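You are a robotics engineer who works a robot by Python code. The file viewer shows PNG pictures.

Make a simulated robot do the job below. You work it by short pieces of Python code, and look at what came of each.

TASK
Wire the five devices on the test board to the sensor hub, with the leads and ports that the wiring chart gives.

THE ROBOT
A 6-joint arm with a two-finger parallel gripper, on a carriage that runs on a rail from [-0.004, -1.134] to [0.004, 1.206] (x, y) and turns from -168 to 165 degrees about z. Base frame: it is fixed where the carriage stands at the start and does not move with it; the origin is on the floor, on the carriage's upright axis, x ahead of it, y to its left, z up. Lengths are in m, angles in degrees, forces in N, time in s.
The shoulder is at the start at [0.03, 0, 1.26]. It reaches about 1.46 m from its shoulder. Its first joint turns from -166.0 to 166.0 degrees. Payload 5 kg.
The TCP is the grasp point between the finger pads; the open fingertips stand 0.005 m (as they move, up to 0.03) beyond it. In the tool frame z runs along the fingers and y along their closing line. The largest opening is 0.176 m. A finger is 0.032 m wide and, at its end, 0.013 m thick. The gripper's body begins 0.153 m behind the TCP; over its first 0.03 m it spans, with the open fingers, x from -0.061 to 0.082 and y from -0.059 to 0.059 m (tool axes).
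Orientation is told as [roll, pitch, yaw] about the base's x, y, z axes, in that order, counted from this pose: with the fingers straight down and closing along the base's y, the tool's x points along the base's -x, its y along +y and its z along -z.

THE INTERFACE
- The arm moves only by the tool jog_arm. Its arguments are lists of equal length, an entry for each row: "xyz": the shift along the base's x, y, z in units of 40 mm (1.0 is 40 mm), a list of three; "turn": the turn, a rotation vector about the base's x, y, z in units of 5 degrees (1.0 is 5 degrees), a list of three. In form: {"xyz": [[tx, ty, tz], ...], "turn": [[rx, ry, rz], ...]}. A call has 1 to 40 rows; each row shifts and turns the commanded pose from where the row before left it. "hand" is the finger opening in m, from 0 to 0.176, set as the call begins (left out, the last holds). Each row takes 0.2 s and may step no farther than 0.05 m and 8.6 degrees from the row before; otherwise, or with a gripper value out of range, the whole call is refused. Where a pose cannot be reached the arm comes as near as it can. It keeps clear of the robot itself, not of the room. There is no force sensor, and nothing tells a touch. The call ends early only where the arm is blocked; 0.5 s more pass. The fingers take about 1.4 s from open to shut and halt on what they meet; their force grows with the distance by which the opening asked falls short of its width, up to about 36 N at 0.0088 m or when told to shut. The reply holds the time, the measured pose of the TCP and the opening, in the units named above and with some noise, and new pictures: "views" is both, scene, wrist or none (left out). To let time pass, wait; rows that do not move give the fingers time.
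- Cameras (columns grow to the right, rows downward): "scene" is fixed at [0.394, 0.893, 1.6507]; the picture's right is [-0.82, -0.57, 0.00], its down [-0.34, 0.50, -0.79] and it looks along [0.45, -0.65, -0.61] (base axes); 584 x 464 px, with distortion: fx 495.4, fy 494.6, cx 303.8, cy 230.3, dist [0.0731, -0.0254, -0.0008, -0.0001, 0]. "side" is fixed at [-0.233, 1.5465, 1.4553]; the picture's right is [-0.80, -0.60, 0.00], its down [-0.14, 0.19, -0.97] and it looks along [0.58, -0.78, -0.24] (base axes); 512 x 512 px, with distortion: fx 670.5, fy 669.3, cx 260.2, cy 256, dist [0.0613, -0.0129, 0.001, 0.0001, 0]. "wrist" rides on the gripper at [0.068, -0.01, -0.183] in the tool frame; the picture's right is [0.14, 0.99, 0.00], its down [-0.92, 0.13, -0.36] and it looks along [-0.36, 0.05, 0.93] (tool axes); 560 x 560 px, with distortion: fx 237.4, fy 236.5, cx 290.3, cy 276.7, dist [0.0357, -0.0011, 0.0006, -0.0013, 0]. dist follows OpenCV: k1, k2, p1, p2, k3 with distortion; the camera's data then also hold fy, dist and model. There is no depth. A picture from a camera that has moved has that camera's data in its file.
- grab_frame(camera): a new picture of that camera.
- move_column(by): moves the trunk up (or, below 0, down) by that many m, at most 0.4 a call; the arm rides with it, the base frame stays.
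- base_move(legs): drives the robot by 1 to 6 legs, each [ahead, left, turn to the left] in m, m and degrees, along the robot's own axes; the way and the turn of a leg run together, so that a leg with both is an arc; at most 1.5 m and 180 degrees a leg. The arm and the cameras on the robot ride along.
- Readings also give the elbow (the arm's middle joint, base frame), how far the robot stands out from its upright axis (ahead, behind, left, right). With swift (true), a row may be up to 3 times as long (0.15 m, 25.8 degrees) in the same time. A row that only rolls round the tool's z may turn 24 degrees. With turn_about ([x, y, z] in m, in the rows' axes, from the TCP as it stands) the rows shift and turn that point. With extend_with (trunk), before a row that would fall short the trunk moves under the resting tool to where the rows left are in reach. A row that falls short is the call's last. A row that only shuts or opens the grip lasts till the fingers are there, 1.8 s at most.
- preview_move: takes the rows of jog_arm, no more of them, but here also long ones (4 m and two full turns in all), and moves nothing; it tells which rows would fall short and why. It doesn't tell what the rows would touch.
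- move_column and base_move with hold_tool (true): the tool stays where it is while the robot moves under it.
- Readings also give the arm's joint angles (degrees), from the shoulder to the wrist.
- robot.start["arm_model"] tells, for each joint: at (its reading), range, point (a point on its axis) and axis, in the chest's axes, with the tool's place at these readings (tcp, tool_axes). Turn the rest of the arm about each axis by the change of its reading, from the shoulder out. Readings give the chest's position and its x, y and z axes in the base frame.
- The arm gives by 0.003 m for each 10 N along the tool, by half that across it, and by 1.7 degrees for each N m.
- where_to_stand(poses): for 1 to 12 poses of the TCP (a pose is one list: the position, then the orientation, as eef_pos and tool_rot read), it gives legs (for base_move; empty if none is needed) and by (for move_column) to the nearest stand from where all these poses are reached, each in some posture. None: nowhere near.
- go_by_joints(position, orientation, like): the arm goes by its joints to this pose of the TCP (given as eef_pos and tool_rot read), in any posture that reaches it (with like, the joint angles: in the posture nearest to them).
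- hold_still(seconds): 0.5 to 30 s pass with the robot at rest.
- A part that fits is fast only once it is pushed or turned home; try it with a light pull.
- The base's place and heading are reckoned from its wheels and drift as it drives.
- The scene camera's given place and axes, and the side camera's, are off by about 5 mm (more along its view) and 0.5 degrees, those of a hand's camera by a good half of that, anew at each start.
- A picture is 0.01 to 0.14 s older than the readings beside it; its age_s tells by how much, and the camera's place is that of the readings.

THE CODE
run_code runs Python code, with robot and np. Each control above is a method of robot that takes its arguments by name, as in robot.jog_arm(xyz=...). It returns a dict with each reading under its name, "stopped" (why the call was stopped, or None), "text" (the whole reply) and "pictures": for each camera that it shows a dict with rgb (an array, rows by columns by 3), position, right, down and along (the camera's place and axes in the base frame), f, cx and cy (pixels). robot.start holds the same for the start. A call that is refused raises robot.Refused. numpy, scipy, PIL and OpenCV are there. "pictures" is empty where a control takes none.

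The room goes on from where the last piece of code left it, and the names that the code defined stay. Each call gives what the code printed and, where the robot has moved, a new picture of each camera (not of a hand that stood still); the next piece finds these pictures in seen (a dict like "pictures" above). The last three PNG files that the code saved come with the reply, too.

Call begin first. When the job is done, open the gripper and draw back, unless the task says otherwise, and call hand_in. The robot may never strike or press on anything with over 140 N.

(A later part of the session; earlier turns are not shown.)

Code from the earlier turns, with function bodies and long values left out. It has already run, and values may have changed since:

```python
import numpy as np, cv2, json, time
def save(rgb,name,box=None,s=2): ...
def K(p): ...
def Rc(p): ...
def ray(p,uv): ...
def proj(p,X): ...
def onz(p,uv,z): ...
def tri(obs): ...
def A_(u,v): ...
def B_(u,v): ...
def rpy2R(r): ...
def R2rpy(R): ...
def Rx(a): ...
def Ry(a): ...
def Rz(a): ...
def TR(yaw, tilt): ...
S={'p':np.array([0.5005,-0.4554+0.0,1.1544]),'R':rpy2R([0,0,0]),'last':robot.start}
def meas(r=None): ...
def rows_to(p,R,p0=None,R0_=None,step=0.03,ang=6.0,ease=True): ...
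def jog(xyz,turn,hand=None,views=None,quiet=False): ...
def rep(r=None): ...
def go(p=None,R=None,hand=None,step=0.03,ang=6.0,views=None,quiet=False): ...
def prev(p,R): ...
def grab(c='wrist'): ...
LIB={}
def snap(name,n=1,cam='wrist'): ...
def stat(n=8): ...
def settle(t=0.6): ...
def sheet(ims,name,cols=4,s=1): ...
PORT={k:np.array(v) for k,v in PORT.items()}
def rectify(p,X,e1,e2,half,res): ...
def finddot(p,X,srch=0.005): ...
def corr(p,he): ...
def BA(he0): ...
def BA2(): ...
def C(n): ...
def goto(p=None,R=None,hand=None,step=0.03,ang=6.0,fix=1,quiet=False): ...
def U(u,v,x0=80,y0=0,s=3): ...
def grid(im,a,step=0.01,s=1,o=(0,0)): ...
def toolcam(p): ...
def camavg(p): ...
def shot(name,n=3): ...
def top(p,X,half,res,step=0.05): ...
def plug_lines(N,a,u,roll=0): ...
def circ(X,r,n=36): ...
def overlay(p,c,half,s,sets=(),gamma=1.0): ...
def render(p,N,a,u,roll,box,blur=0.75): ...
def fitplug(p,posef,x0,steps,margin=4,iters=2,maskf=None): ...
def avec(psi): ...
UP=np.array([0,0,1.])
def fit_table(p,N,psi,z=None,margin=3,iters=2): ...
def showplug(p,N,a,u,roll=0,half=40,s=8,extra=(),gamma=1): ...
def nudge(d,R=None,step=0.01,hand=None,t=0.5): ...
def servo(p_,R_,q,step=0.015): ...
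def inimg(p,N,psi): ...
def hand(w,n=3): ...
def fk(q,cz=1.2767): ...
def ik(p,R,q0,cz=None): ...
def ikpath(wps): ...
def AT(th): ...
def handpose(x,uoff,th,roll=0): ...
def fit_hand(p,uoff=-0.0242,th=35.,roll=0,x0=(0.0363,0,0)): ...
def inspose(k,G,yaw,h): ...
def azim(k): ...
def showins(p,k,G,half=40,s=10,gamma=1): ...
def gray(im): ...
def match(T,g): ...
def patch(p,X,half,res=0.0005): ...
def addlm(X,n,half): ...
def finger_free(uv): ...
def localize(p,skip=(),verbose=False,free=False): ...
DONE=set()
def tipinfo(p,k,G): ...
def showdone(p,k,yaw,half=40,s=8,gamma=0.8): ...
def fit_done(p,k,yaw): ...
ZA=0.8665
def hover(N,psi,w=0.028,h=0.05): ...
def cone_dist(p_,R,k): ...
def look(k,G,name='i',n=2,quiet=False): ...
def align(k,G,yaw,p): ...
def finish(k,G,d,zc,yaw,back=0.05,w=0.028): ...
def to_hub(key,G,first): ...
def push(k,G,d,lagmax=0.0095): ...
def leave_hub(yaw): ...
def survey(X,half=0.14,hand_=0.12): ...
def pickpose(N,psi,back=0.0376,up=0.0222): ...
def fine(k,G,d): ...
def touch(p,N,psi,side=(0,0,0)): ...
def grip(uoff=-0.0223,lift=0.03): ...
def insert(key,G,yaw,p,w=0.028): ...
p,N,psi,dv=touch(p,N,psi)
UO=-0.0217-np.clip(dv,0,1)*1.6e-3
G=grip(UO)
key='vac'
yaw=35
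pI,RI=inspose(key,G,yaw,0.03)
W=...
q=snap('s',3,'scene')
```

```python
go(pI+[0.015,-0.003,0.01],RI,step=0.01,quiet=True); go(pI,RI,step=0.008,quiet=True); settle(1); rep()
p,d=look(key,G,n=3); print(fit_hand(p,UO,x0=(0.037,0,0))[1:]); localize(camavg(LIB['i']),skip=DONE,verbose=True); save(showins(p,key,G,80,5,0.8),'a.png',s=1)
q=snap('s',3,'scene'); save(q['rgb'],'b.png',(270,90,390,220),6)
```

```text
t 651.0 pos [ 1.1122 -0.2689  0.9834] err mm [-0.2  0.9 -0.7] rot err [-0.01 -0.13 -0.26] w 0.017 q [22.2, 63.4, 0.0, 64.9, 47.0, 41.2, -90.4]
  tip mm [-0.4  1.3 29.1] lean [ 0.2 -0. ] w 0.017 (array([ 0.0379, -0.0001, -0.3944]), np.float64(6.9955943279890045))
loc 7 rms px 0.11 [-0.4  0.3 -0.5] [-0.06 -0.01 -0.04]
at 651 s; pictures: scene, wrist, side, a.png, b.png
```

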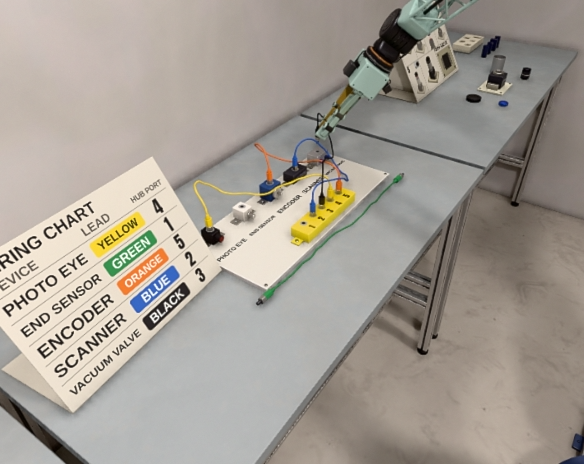

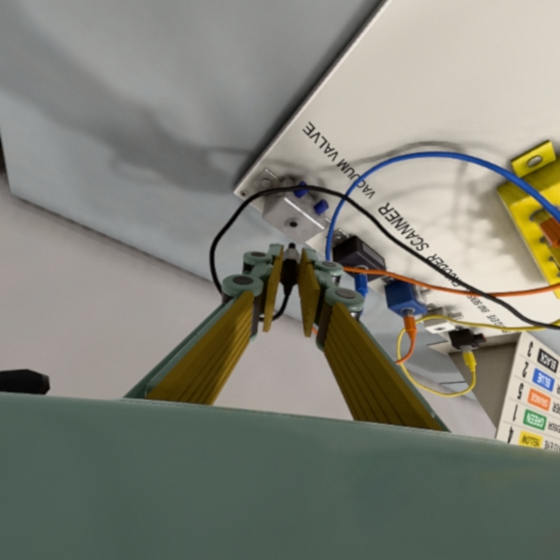

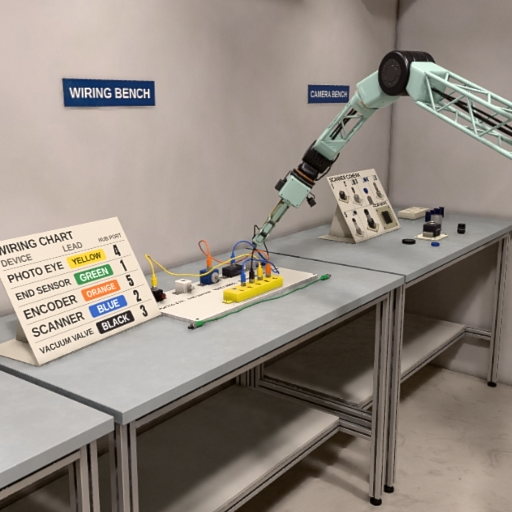

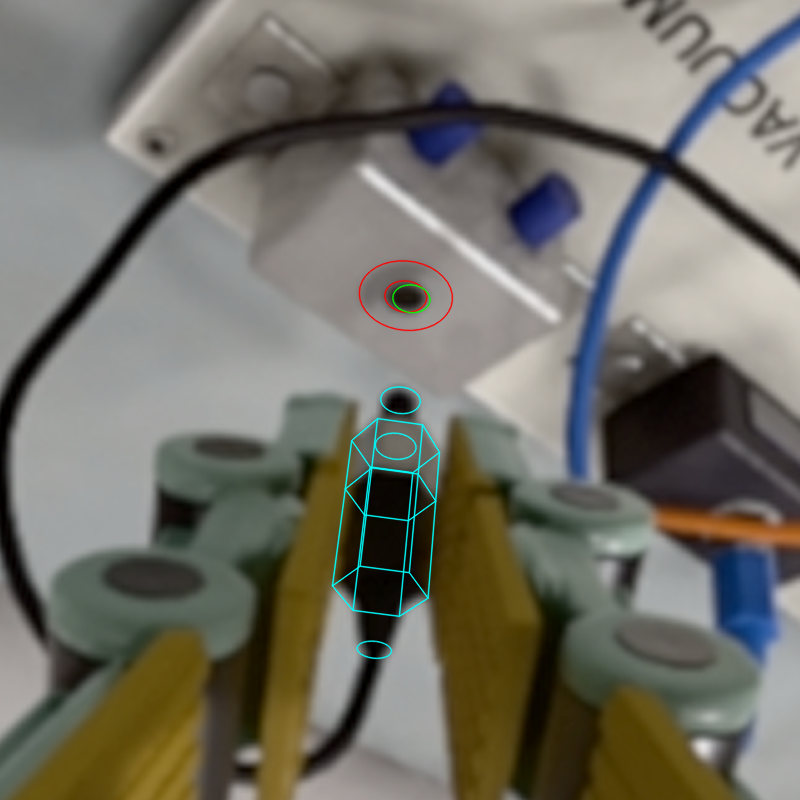

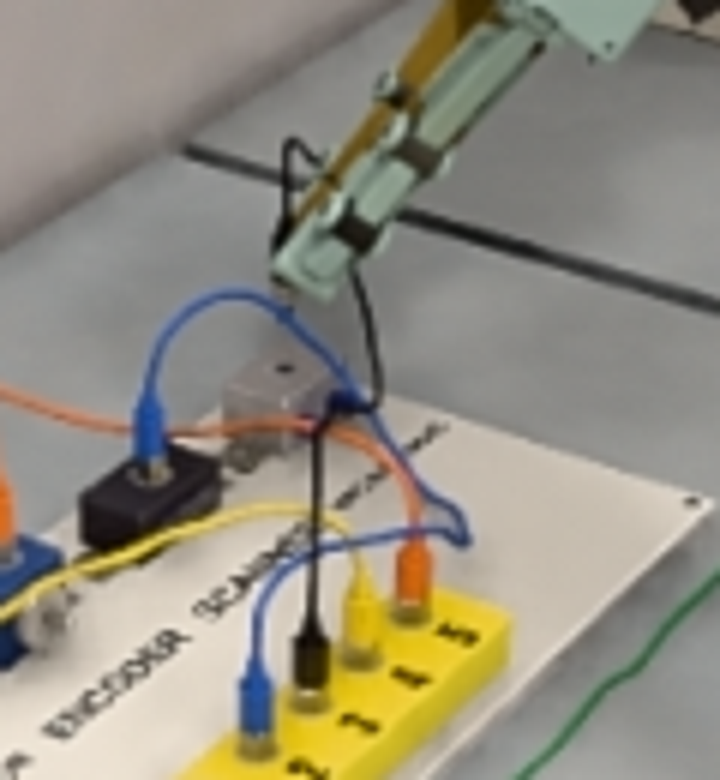

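```python
q=localize(camavg(LIB['i']),skip=DONE|{'vac'},verbose=True); r=finddot(q,PORT['vac'],0.003); print(None if r is None else ((r[1]-PORT['vac'])*1e3,r[2]))
if r is not None and np.linalg.norm(r[1]-PORT['vac'])<0.0015: PORT['vac']=PORT['vac']+0.7*(r[1]-PORT['vac'])
G=handpose([0.0375,0,0],UO,35)
def push(k,G,d,lagmax=0.0095):
    zc=d[2]; hist=[]
    for i in range(16):
        st=0.002 if zc>-0.011 else 0.0015
        nudge([-0.4*d[0],-0.4*d[1],-st] if d[2]>0.001 else [0,0,-st]); zc-=st; p,d=look(k,G); print('cmd %.1f'%(zc*1e3)); hist.append(d[2])
        if d[2]>-0.003 and d[2]-zc>0.004: print('BLOCKED at the mouth'); return p,d,zc,False
        if d[2]<-0.0103 and d[2]-zc>0.0045 and (hist[-2]-hist[-1]<0.00035 or (hist[-2]<-0.0115 and d[2]-zc>0.006)): return p,d,zc,True
        if d[2]-zc>lagmax: print('LAG'); return p,d,zc,False
    return p,d,zc,False
p,d,zc,ok=insert(key,G,yaw,p)
```

```text
loc 6 rms px 0.06 [-0.3  0.1 -0.3] [0.01 0.02 0.01]
(array([ 0.2113, -0.4294,  0.    ]), np.float32(0.8994002))
  tip mm [-1.3 -1.2  9.9] lean [-0.1  0. ] w 0.017 
  tip mm [ 0.3 -0.3  6.3] lean [-0. -0.] w 0.017 
  tip mm [-0.2  0.8  2.7] lean [-0. -0.] w 0.017 
  tip mm [0.4 0.1 1.4] lean [-0.1  0. ] w 0.017 
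  tip mm [-0.5 -0.6  2.8] lean [-0.1 -0.1] w 0.017 
  tip mm [0.6 0.2 1.4] lean [-0.1 -0. ] w 0.017 
  tip mm [-0.7  0.4  1.3] lean [-0.1 -0. ] w 0.017 
  tip mm [-0.1  0.3  1.2] lean [-0.1  0. ] w 0.017 
  tip mm [ 0.3 -0.5  0.4] lean [-0.1 -0. ] w 0.017 cmd -0.8
  tip mm [-0.3  0.1 -2. ] lean [-0.5  0.2] w 0.017 cmd -2.8
  tip mm [ 0.   0.3 -4.1] lean [-0.5  0.3] w 0.017 cmd -4.8
  tip mm [ 0.1  0.4 -4.2] lean [-0.5  0.3] w 0.017 cmd -6.8
  tip mm [-0.   0.1 -5.1] lean [-0.4  0.4] w 0.017 cmd -8.8
  tip mm [ 0.1  0.5 -6.4] lean [-0.   0.3] w 0.017 cmd -10.8
  tip mm [ 0.4  0.4 -7. ] lean [0.3 0.5] w 0.017 cmd -12.8
  tip mm [ 0.2  0.2 -8.8] lean [0.1 0.4] w 0.017 cmd -14.3
  tip mm [  0.    0.3 -10.7] lean [-0.   0.3] w 0.017 cmd -15.8
  tip mm [  0.1   0.4 -11.1] lean [0.4 0.4] w 0.017 cmd -17.3
  tip mm [ -0.2   0.  -10.4] lean [0.5 0.4] w 0.017 cmd -18.8
True (array([ 0.0377,  0.0003, -1.5635]), np.float64(6.055255707598446))
  tip mm [ -0.6  -0.3 -10.2] lean [-0.5  0. ] w 0.017 pull
no landmarks
  tip mm [-1.   1.1 -9.8] lean [-0.1  0.2] w 0.017 press
loc 2 rms px 0.01 [ 0.3 -0.1 -0.1] [ 0.01 -0.05  0.01]
seat (array([  0.0008,   0.0007, -19.419 ]), np.float64(7.277042280581353))
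at 679 s; pictures: scene, wrist, side, b.png, a.png
```

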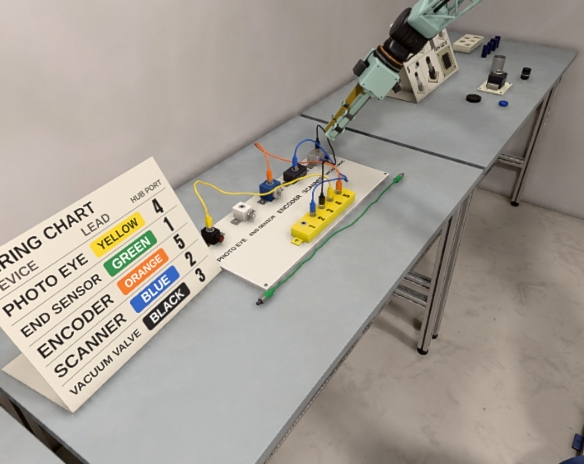

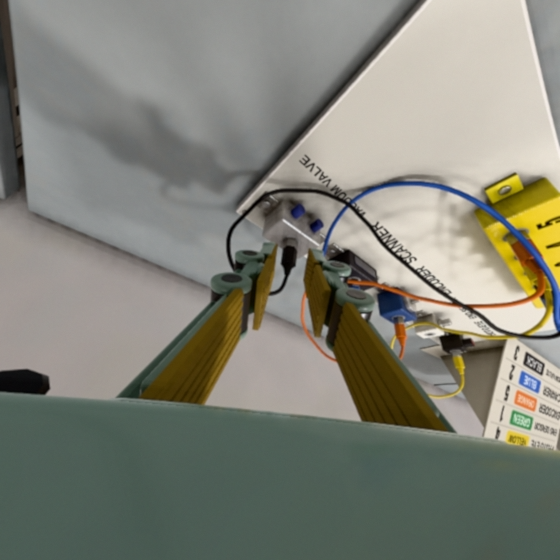

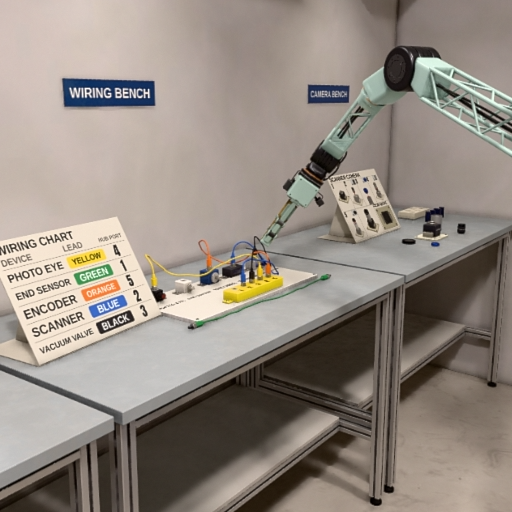

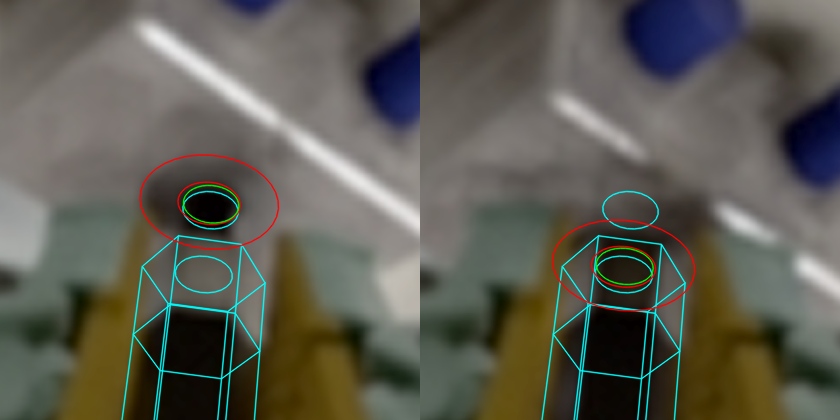

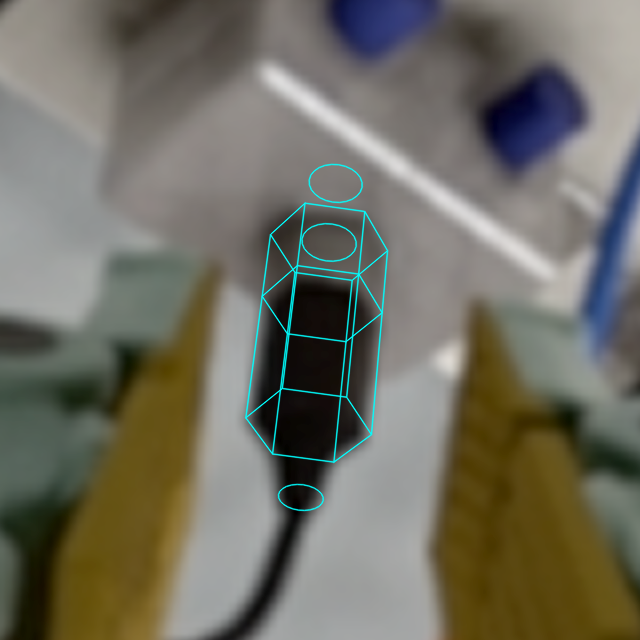

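```python
go(S['p']-0.07*S['R'][:,2]+[0,0,0.03],step=0.015,quiet=True); go(S['p']+[0,0,0.07],quiet=True)
go([0.92,-0.10,1.15],TR(0,0),hand=0.15,quiet=True); settle(); p=localize(shot('v1',2),skip=DONE,verbose=True); rep(); S['p'],S['R']=p['tp'].copy(),p['tR'].copy()
q=snap('s',3,'scene'); save(q['rgb'],'c.png',(190,110,410,310),4)
go([0.89,0.28,1.08],TR(-40,0),hand=0.03,quiet=True); go([0.903,0.304,0.96],TR(-90,0),quiet=True); settle(); rep()
p=shot('v',2); N,psi,e=fit_table(p,[0.9045,0.3145],88); print(N,psi,e,p['tp']); save(showplug(p,N,avec(psi),UP,half=60,s=6),'a.png',s=1)
```

```text
loc 5 rms px 0.06 [ 1.2  1.  -0.8] [-0.03  0.04  0.06]
t 686.1 pos [ 0.9189 -0.1047  1.1507] err mm [-1.1 -4.7  0.7] rot err [-0.1 -0.1 -0.1] w 0.1501 q [6.7, 43.3, 0.0, 80.1, 0.0, 56.6, -6.6]
t 693.4 pos [0.903  0.3061 0.9637] err mm [-0.   2.1  3.7] rot err [ 0.1 -0.1 -0. ] w 0.03 q [-19.4, 55.2, 0.0, 79.7, 0.0, 45.0, 109.3]
[0.9035 0.3142 0.8665] 87.8190744644411 7.581507125750624 [0.9034 0.3067 0.9631]
at 693 s; pictures: scene, wrist, side, c.png, a.png
```

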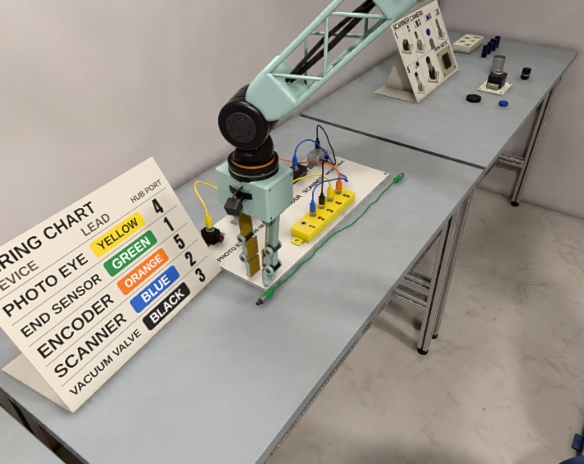

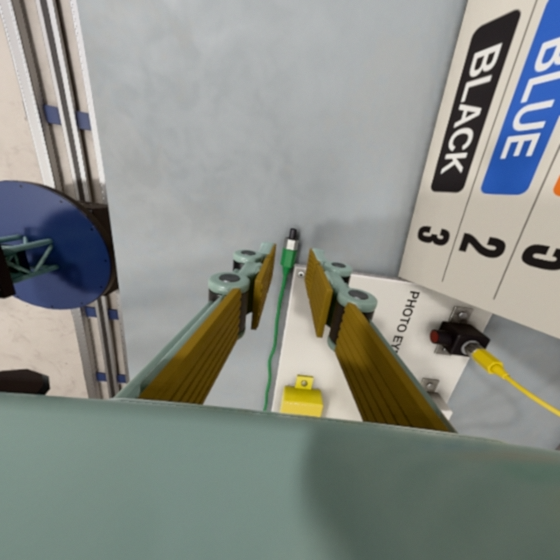

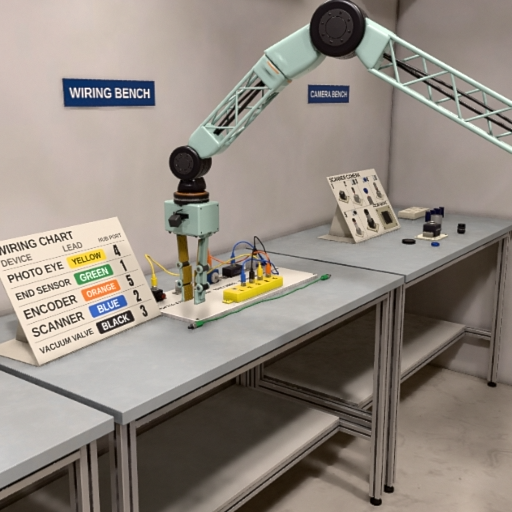

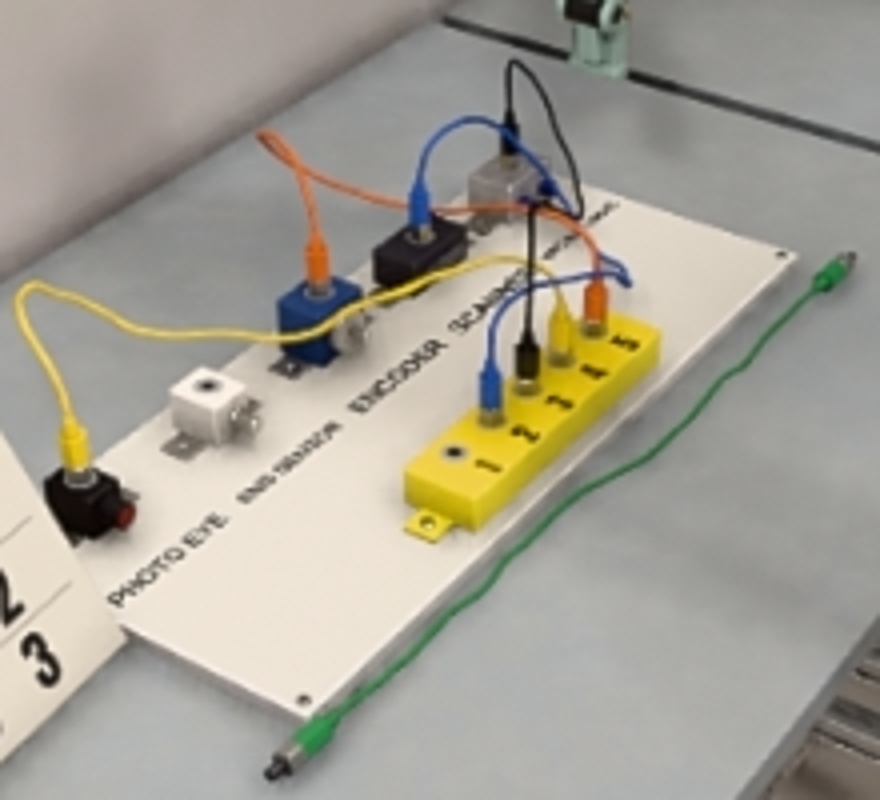

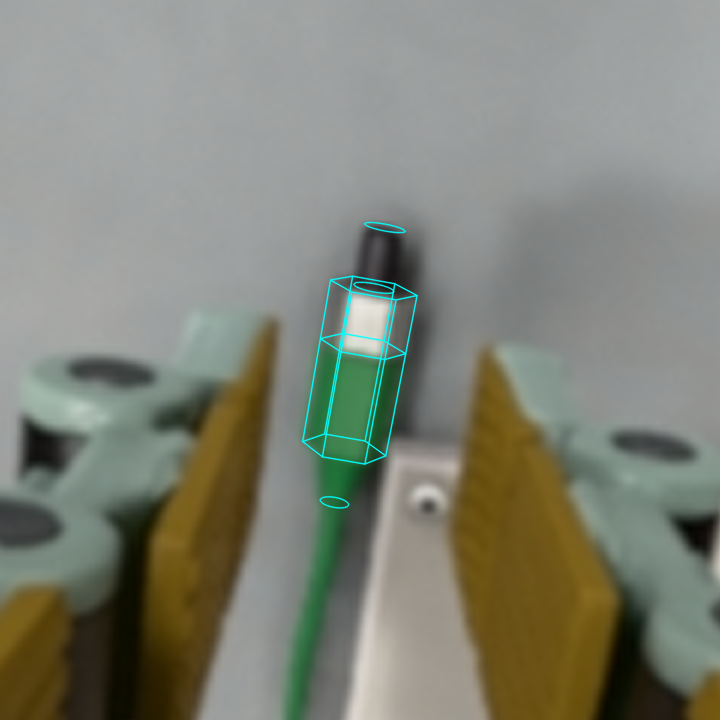

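```python
cor=onz(p,(290.5+ (395-360)/6+0,0),0.871) if False else None
Rg=TR(psi+180,0); servo([N[0]-0.0004,0.3055,0.912],Rg,p); p=shot('v',2); N,psi,e=fit_table(p,N,psi,iters=1); print(N,psi,p['tp'])
servo([N[0]-0.0004,N[1]-0.009,0.8905],Rg,p,step=0.006); p=shot('v',2); print(p['tp']); rep()
print('w',hand(0.021),hand(0.0))
z0=S['p'][2]
go(S['p']+[-0.01,0.01,0.012],step=0.006,quiet=True)
go([0.80,0.36,z0+0.012],TR(psi+180+10,0),step=0.01,quiet=True)
go([0.79,0.47,z0+0.012],TR(psi+180+10,0),step=0.01,quiet=True); settle(); rep()
```

```text
[0.9037 0.3153 0.8665] 87.44700463309161 [0.9027 0.3044 0.9116]
[0.9055 0.3065 0.8907]
t 697.8 pos [0.9049 0.3057 0.8913] err mm [ 1.6 -0.6  0.8] rot err [ 0.2   0.09 -0.22] w 0.03 q [-19.3, 59.8, 0.0, 79.2, 0.2, 41.0, 111.5]
w 0.0214 0.0173
t 709.7 pos [0.7903 0.4712 0.902 ] err mm [ 0.3  1.2 -0.5] rot err [0.1  0.01 0.25] w 0.0169 q [-31.8, 56.9, 0.0, 85.2, 0.0, 37.8, 114.1]
at 710 s; pictures: scene, wrist, side
```

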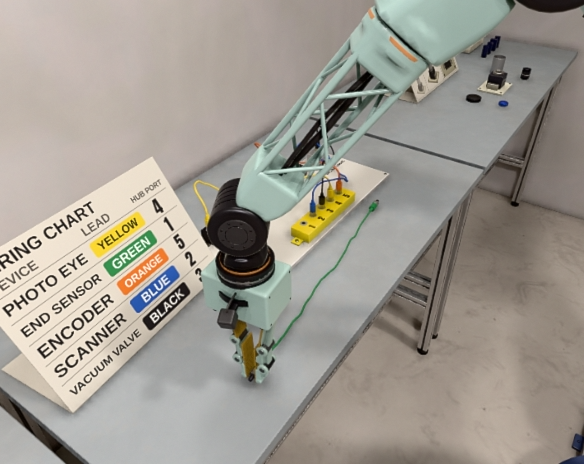

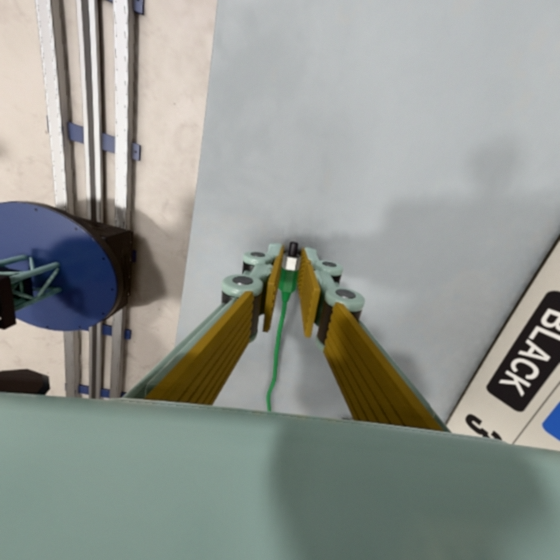

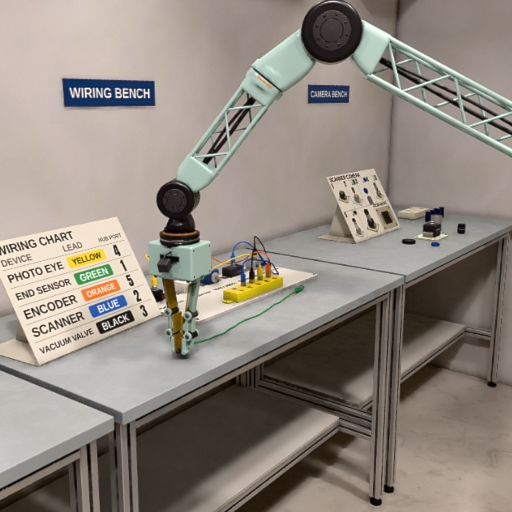

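```python
go([0.79,0.47,z0+0.0005],step=0.004,quiet=True); settle(); hand(0.03); go(S['p']+[0,0,0.12],quiet=True)
go([0.86,0.0,1.10],TR(0,0),quiet=True); p=survey([0.86,-0.14],0.14)
```

```text
t 722.7 pos [ 0.8962 -0.1404  1.0374] err mm [ 1.2 -0.4 -2.6] rot err [0.3 0.  0.1] w 0.1205 q [9.3, 47.5, 0.0, 86.9, 0.3, 45.6, -9.7]
at 723 s; pictures: scene, wrist, side, a.png
```

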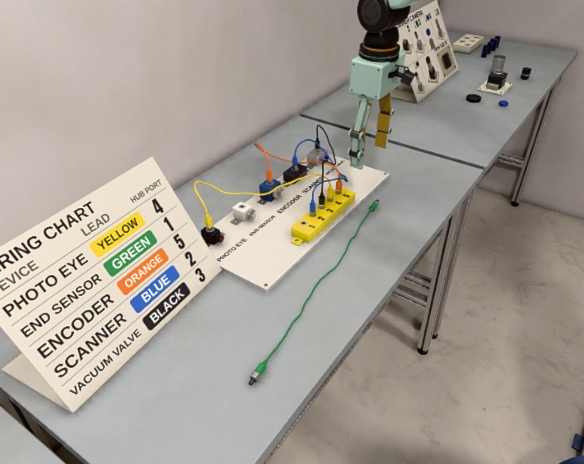

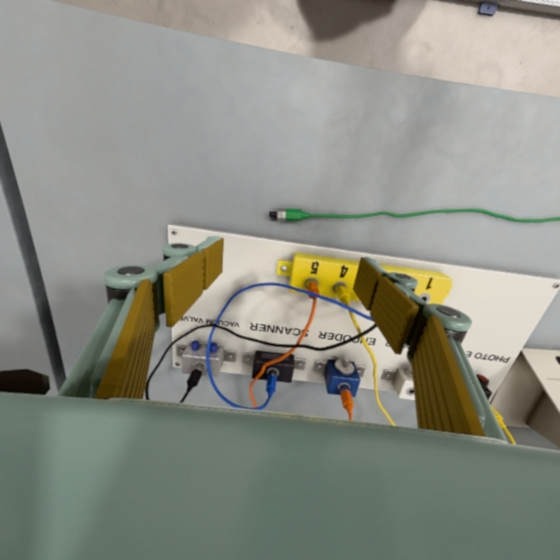

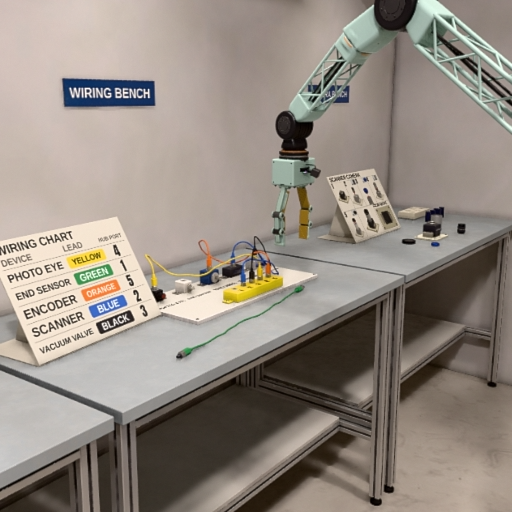

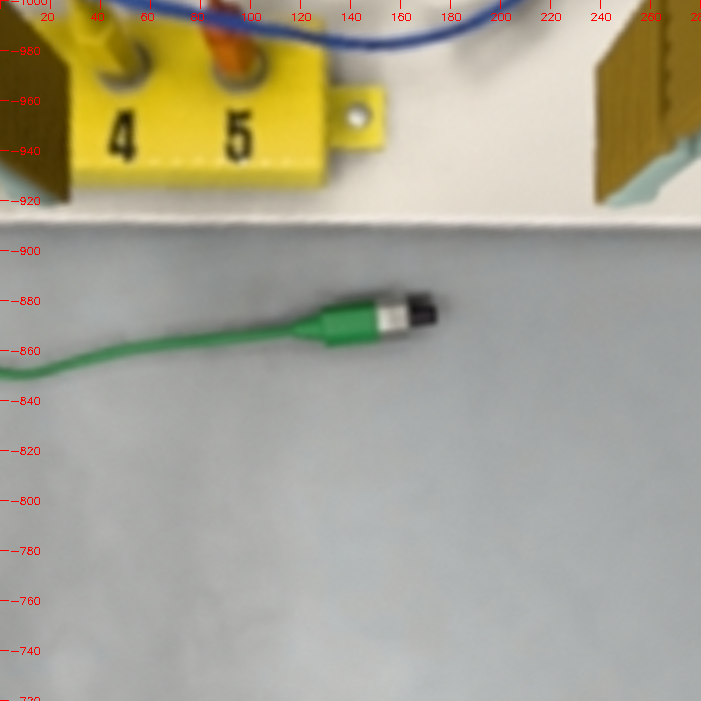

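```python
N,psi,e=fit_table(p,[0.8735,-0.163],-83.5); print(N,psi,e)
pp,RR=pickpose(N,psi); ikpath([(pp+[-0.02,0,0.15],RR),(pp,RR)])
go([0.85,-0.13,1.07],TR(15,0),hand=0.026,quiet=True)
go(pp+[-0.02,0,0.15],RR,quiet=True)
p,N,psi=hover(N,psi,w=0.026)
```

```text
[ 0.8734 -0.1623  0.8665] -83.27411850224435 6.519352101350683
[ 0.849 -0.125  1.039] [-10.  52.   0. 100. -69.  61. -32.] min|q5| 48.6 cost 7.7e-24
[ 0.869 -0.125  0.889] [-10.  65.   0.  94. -73.  59. -25.] min|q5| 59.0 cost 1.3e-16
t 731.0 pos [ 0.866  -0.1261  0.9412] err mm [-3.  -1.1  2.5] rot err [ 0.13 -0.22  0.  ] w 0.0264 q [-10.2, 60.2, 0.0, 96.3, -71.6, 59.4, -27.3]
fit [ 0.8736 -0.1643  0.8665] -83.4 7.2
fit [ 0.8743 -0.1641  0.8665] -83.3 6.2 off [ 2.  2. 20.]
at 733 s; pictures: scene, wrist, side, a.png
```

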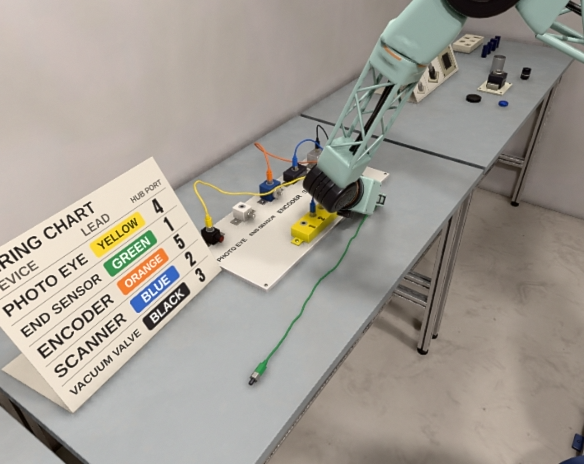

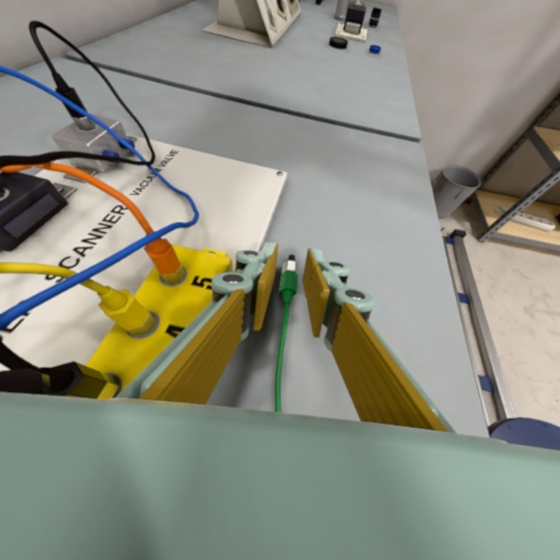

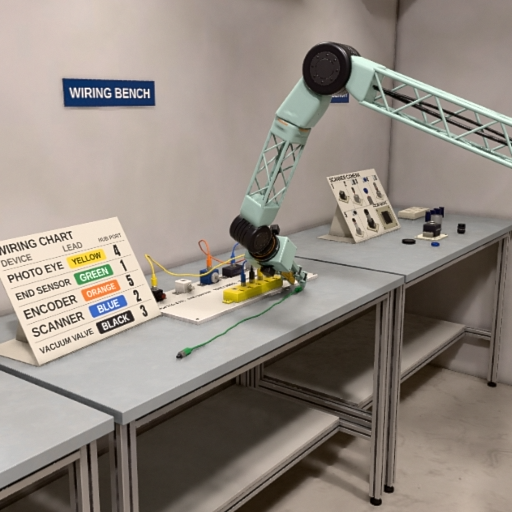

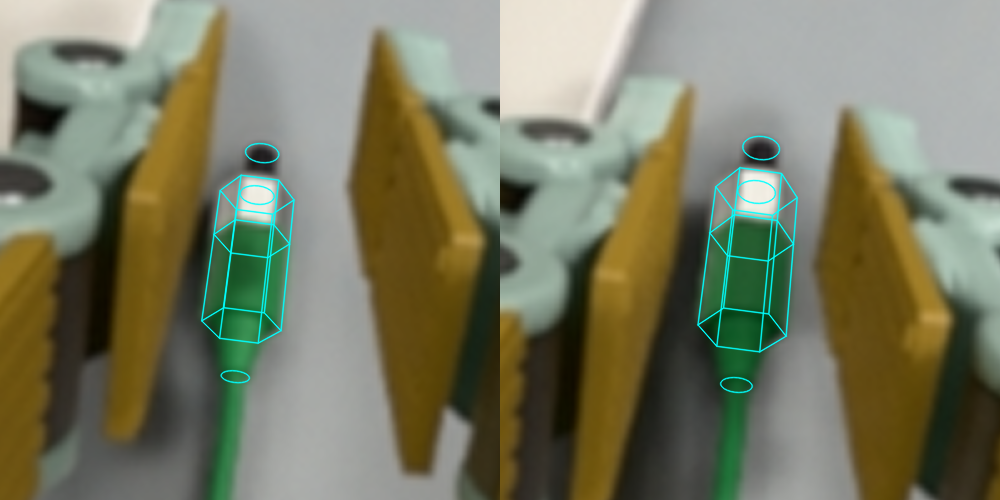

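```python
p,N,psi,dv=touch(p,N,psi); print(dv); UO=-0.0217-np.clip(dv,0,1)*1.6e-3; G=grip(UO)
```

```text
off [ 0.  -0.4 11.4]
  off [-0.1  0.   7.8]
  cmd 3.0 est [1.4 1.9 2.2] [290.29 267.19]
  cmd 1.8 est [0.7 1.2 1.2] [290.47 266.39]
  cmd 0.6 est [0.8 1.2 0.9] [290.51 266.19]
  cmd -0.6 est [1.4 2.2 0.6] [290.56 266.13]
  back est [1.4 2.2 0.7] [290.58 266.14]
0.005241489015645584
w 0.0171
w 0.0171 [0.0373 0.     0.1497] 7.3 [ 0.0373 -0.0001 -0.122 ] 7.9
at 745 s; pictures: scene, wrist, side, b.png
```

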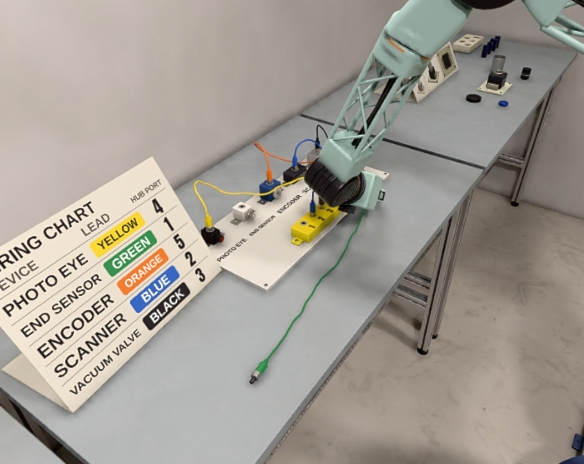

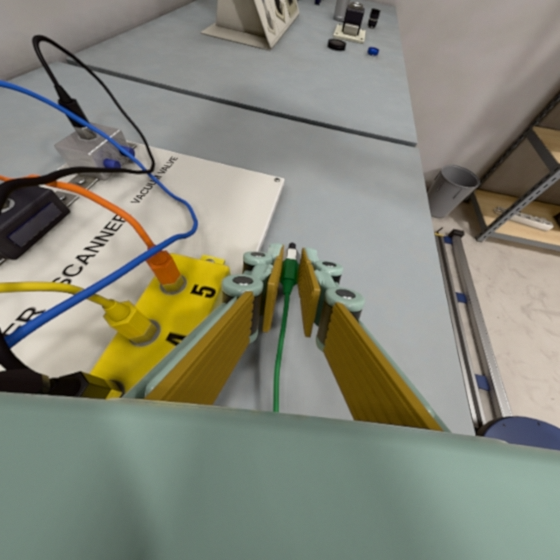

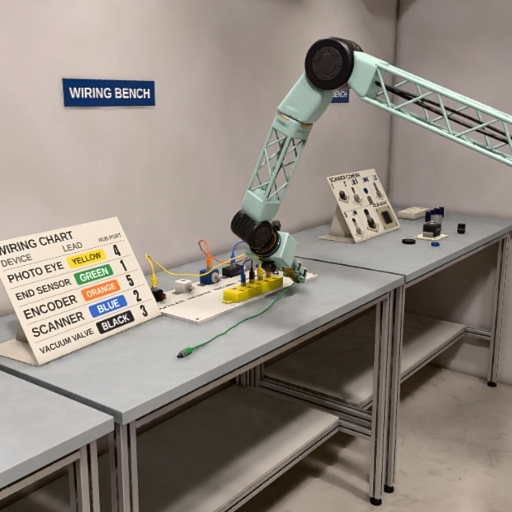

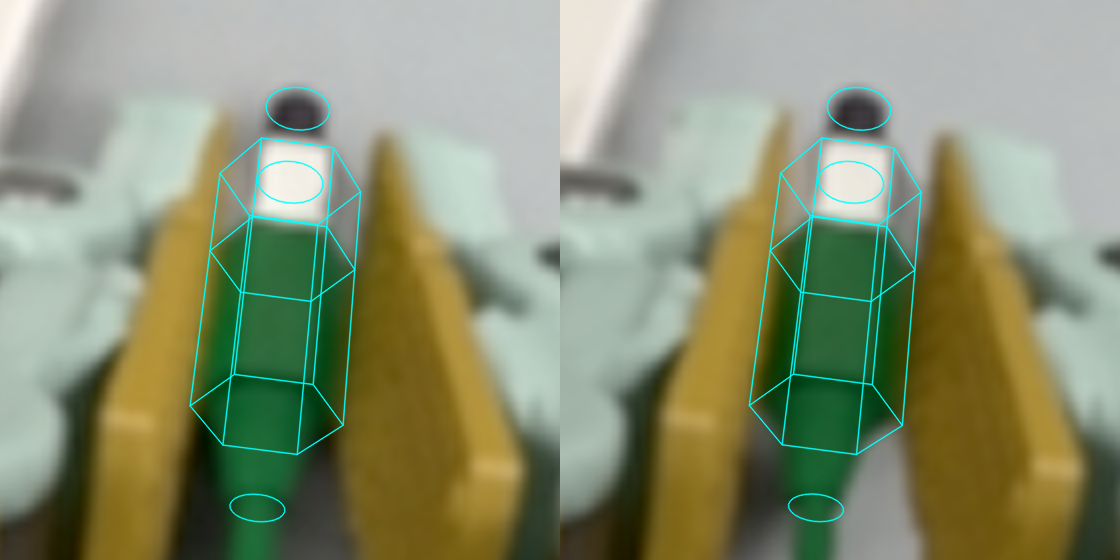

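```python
key='h1'; yaw=azim(key); pI,RI=inspose(key,G,yaw,0.025); t=np.tan(np.radians(yaw))
W=[([0.83,-0.09,1.02],S['R']),([0.83,0.83*t,1.06],TR(yaw,5)),([0.87,0.87*t,1.01],RI),(pI+[-0.02,0,0],RI),(pI,RI)]
for w in W: go(*w,step=0.02,ang=5,quiet=True)
settle(0.8); rep(); p,d=look(key,G,n=3); print(fit_hand(p,UO,x0=(0.0373,0,0))[1:]); localize(camavg(LIB['i']),skip=DONE,verbose=True); save(showins(p,key,G,60,6,0.8),'a.png',s=1)
```

```text
t 759.0 pos [0.9397 0.0659 0.9738] err mm [ 0.5 -0.1 -1.4] rot err [ 0.26 -0.18  0.26] w 0.0171 q [-4.0, 47.3, 0.0, 111.5, -1.5, -14.0, 1.4]
  tip mm [ 0.6  0.9 22.7] lean [0.2 0.2] w 0.0171 (array([0.0376, 0.0001, 0.3435]), np.float64(8.473123770534595))
loc 8 rms px 0.07 [-0.6  0.8 -1. ] [-0.08  0.02 -0.09]
at 759 s; pictures: scene, wrist, side, a.png
```

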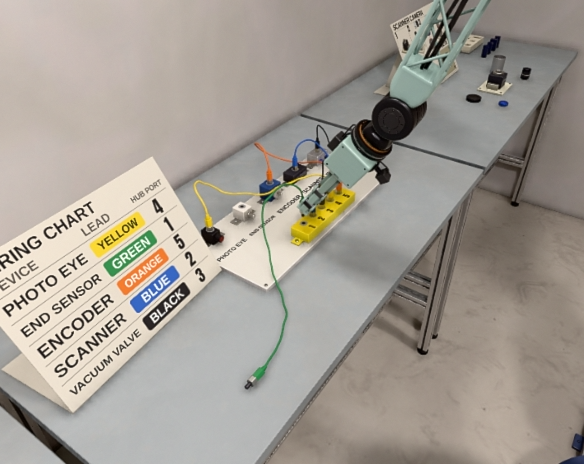

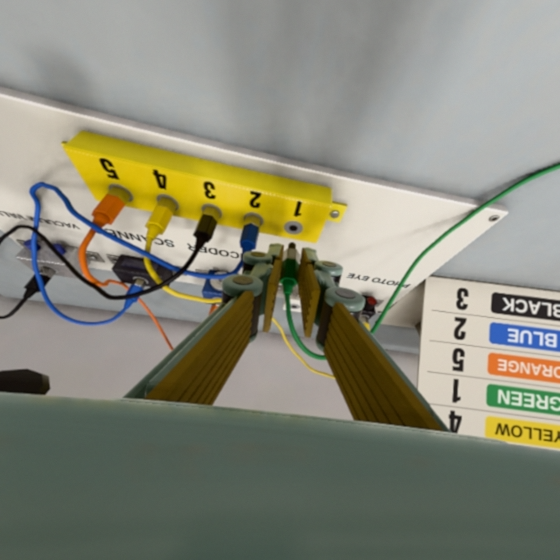

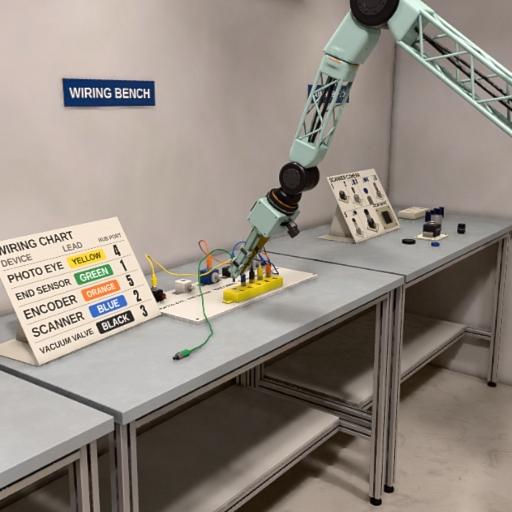

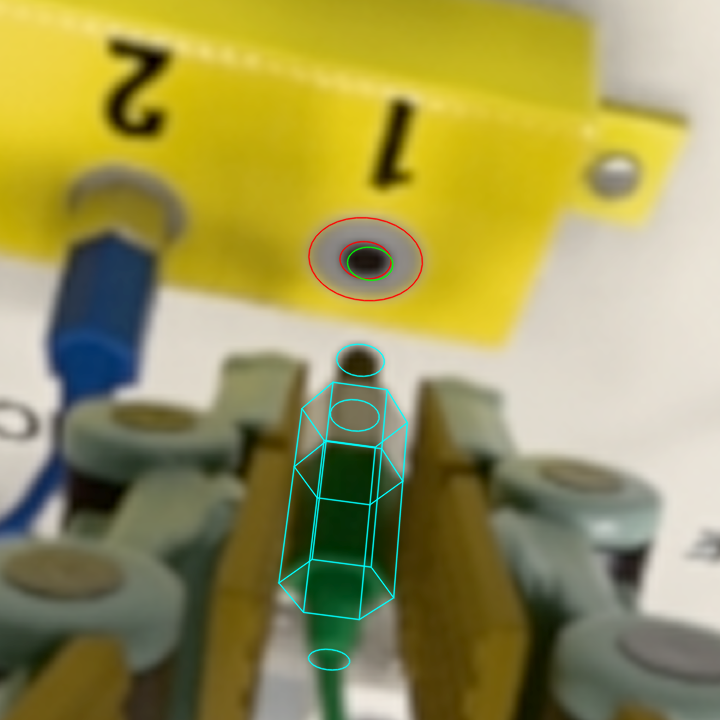

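```python
G=handpose([0.0374,0,0],UO,35); p,d,zc,ok=insert(key,G,yaw,p,w=0.025)
```

```text
tip mm [ 0.3 -0.1 10.7] lean [ 0.4 -0.2] w 0.0171 
  tip mm [-0.3 -0.   5.7] lean [ 0.4 -0.2] w 0.0171 
  tip mm [-0.3 -0.   2.7] lean [ 0.4 -0.2] w 0.0171 
  tip mm [ 1.1 -0.2  1.7] lean [ 0.4 -0.2] w 0.0171 
  tip mm [-0.3  0.1  1.6] lean [ 0.4 -0.2] w 0.0171 
  tip mm [-0.4 -0.1  0. ] lean [ 0.4 -0.2] w 0.0171 cmd -0.4
  tip mm [-0.  -0.1 -2.2] lean [0.4 0. ] w 0.0171 cmd -2.4
  tip mm [-0.2 -0.  -4.2] lean [ 0.3 -0.1] w 0.0171 cmd -4.4
  tip mm [-0.3 -0.  -4.2] lean [ 0.6 -0. ] w 0.0171 cmd -6.4
  tip mm [ 0.  -0.  -5.9] lean [ 0.4 -0.2] w 0.0171 cmd -8.4
  tip mm [-0.1 -0.  -6.8] lean [ 0.5 -0.3] w 0.0171 cmd -10.4
  tip mm [-0.2 -0.  -9.7] lean [ 0.4 -0.2] w 0.0171 cmd -12.4
  tip mm [ -0.7   0.  -10.1] lean [ 0.4 -0. ] w 0.0171 cmd -13.9
  tip mm [  0.4  -0.6 -11.4] lean [ 0.7 -0.9] w 0.0171 cmd -15.4
  tip mm [ -0.2   0.2 -11.6] lean [0.8 0.5] w 0.0171 cmd -16.9
True (array([ 0.0373, -0.    ,  0.4297]), np.float64(8.549937764995185))
  tip mm [ -0.7   0.2 -12. ] lean [-0.3  0.2] w 0.0171 pull
  tip mm [  0.    0.2 -12.6] lean [0.6 0.3] w 0.0171 press
loc 6 rms px 0.07 [ 0.2  0.8 -1.1] [-0.02  0.03 -0.07]
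seat (array([-0.0004, -0.    ,  7.6309]), np.float64(14.650001343468906))
at 783 s; pictures: scene, wrist, side, b.png, a.png
```

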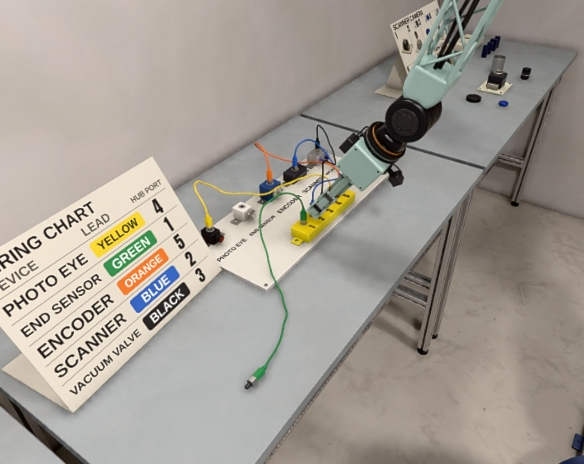

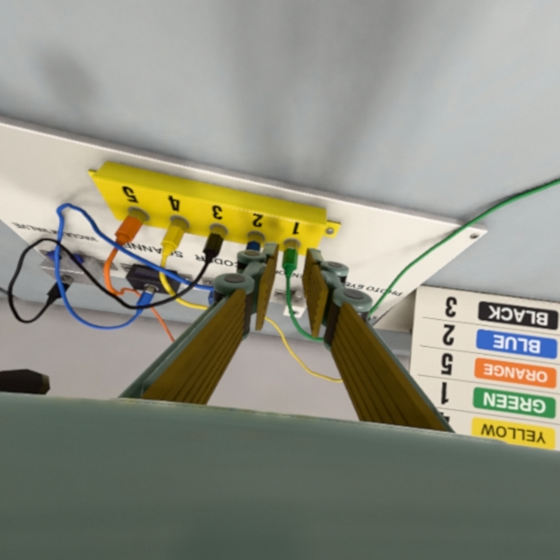

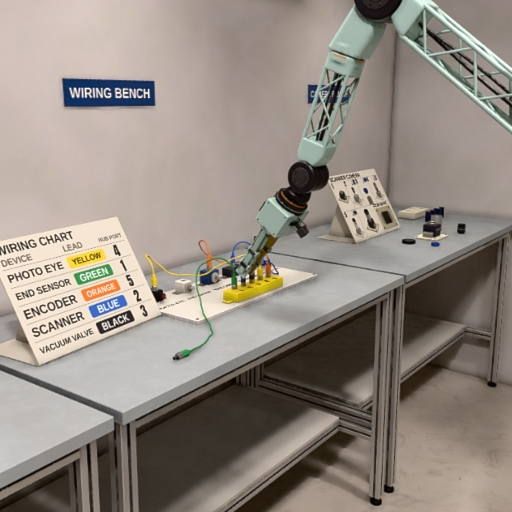

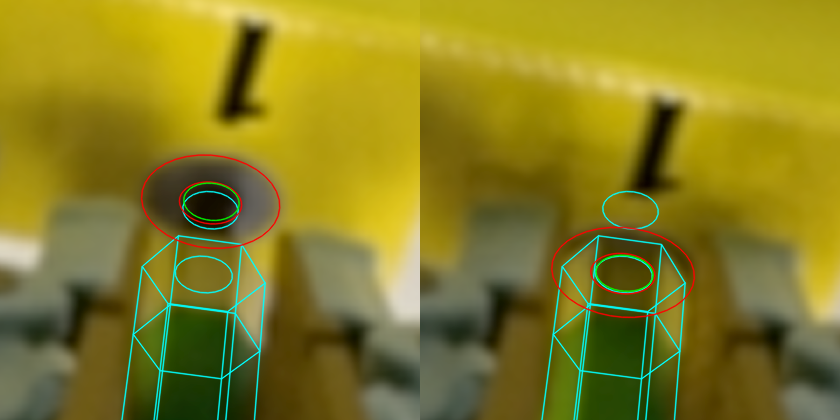

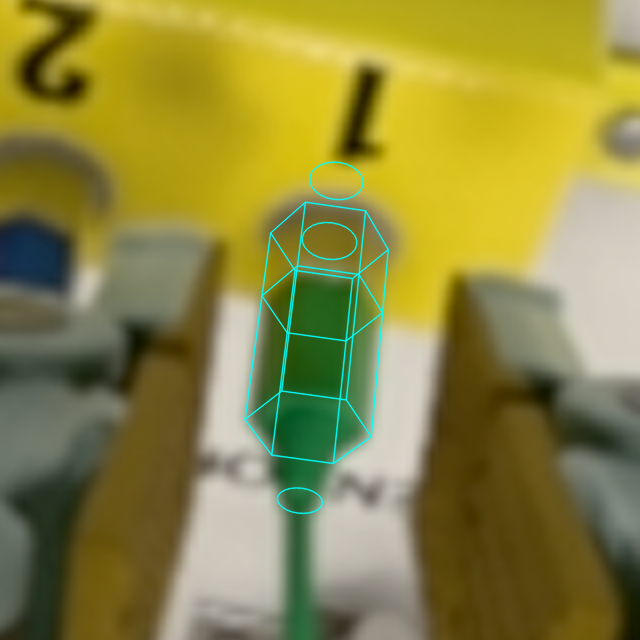

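```python
leave_hub(yaw); p=survey([0.81,0.43])
```

```text
t 791.5 pos [0.8432 0.4317 1.0439] err mm [-1.8  1.7  3.9] rot err [ 0.   0.1 -0.1] w 0.1196 q [-27.9, 50.5, 0.0, 79.1, 0.1, 50.5, 28.0]
at 791 s; pictures: scene, wrist, side, a.png
```

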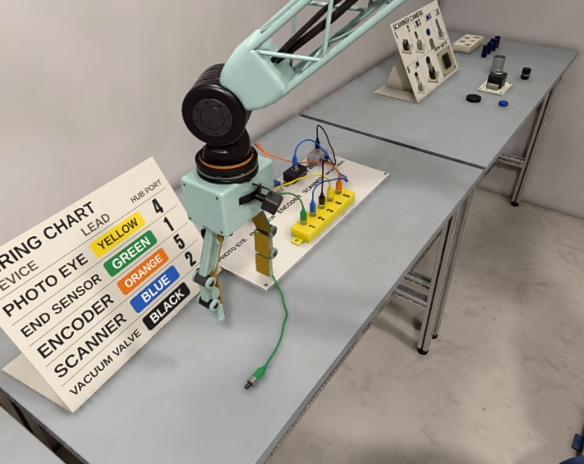

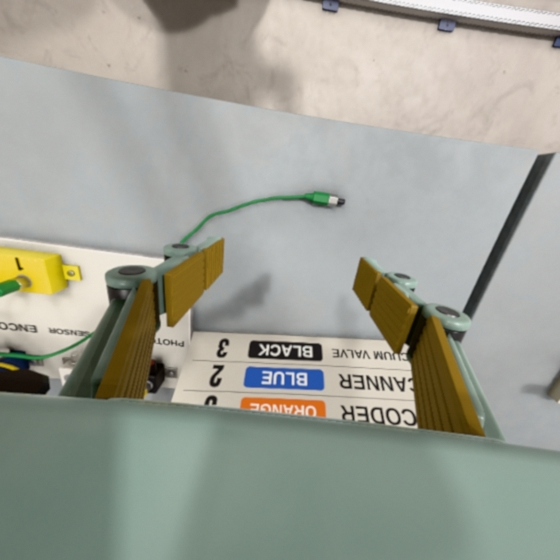

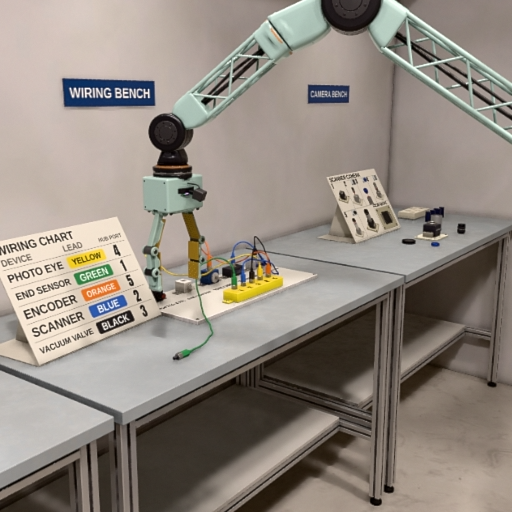

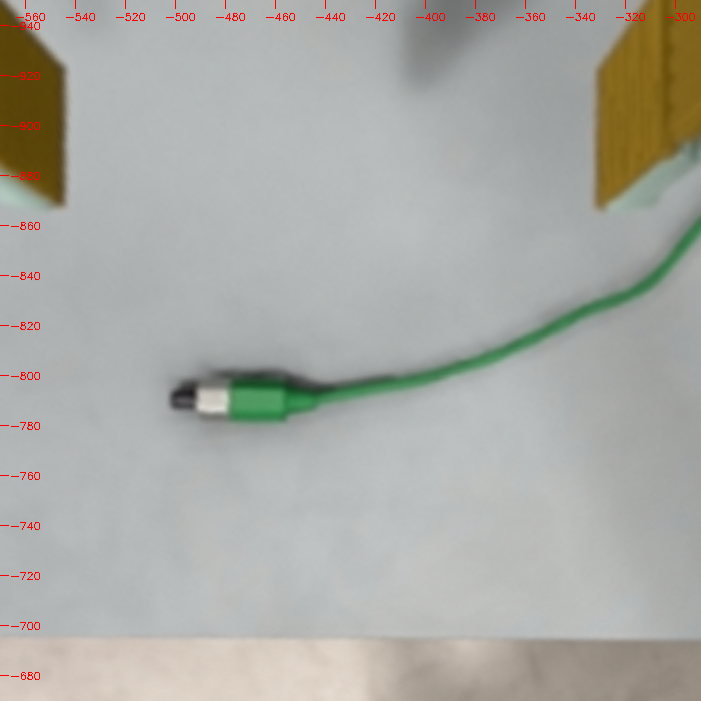

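```python
N,psi,e=fit_table(p,[0.7905,0.491],88); print(N,psi,e); pv=p
pp,RR=pickpose(N,psi); ikpath([(pp+[0,0,0.14],RR),(pp,RR)])
go(pp+[0,0,0.14],RR,hand=0.028,quiet=True)
p,N,psi=hover(N,psi)
for q in(pv,p): print(fitplug(q,lambda x:(np.array([x[0],x[1],ZA]),avec(x[2]),UP,x[3]),[N[0],N[1],psi,0],[0.001,0.001,2,6],margin=3))
```

```text
[0.7901 0.4895 0.8665] 90.51700602998005 8.071272437944579
[0.79  0.452 1.029] [-13.  52.   0. 102.  84.  53.  31.] min|q5| 52.1 cost 2.1e-22
[0.79  0.452 0.889] [-13.  63.   0.  99.  90.  53.  21.] min|q5| 53.0 cost 5.6e-17
t 798.3 pos [0.7895 0.4516 0.9389] err mm [-0.9 -0.3  0.2] rot err [-0.1   0.17  0.13] w 0.0279 q [-13.1, 59.2, 0.0, 100.7, 87.7, 53.3, 24.9]
fit [0.7888 0.49   0.8665] 90.5 8.0
fit [0.7893 0.4901 0.8665] 90.6 7.3 off [-0.1 -1.4 21.1]
(array([ 0.7906,  0.4895, 89.9947, -4.6668]), np.float64(7.921952815303265))
(array([ 0.7895,  0.49  , 90.37  , -2.5362]), np.float64(7.2061841851562445))
at 800 s; pictures: scene, wrist, side, a.png
```

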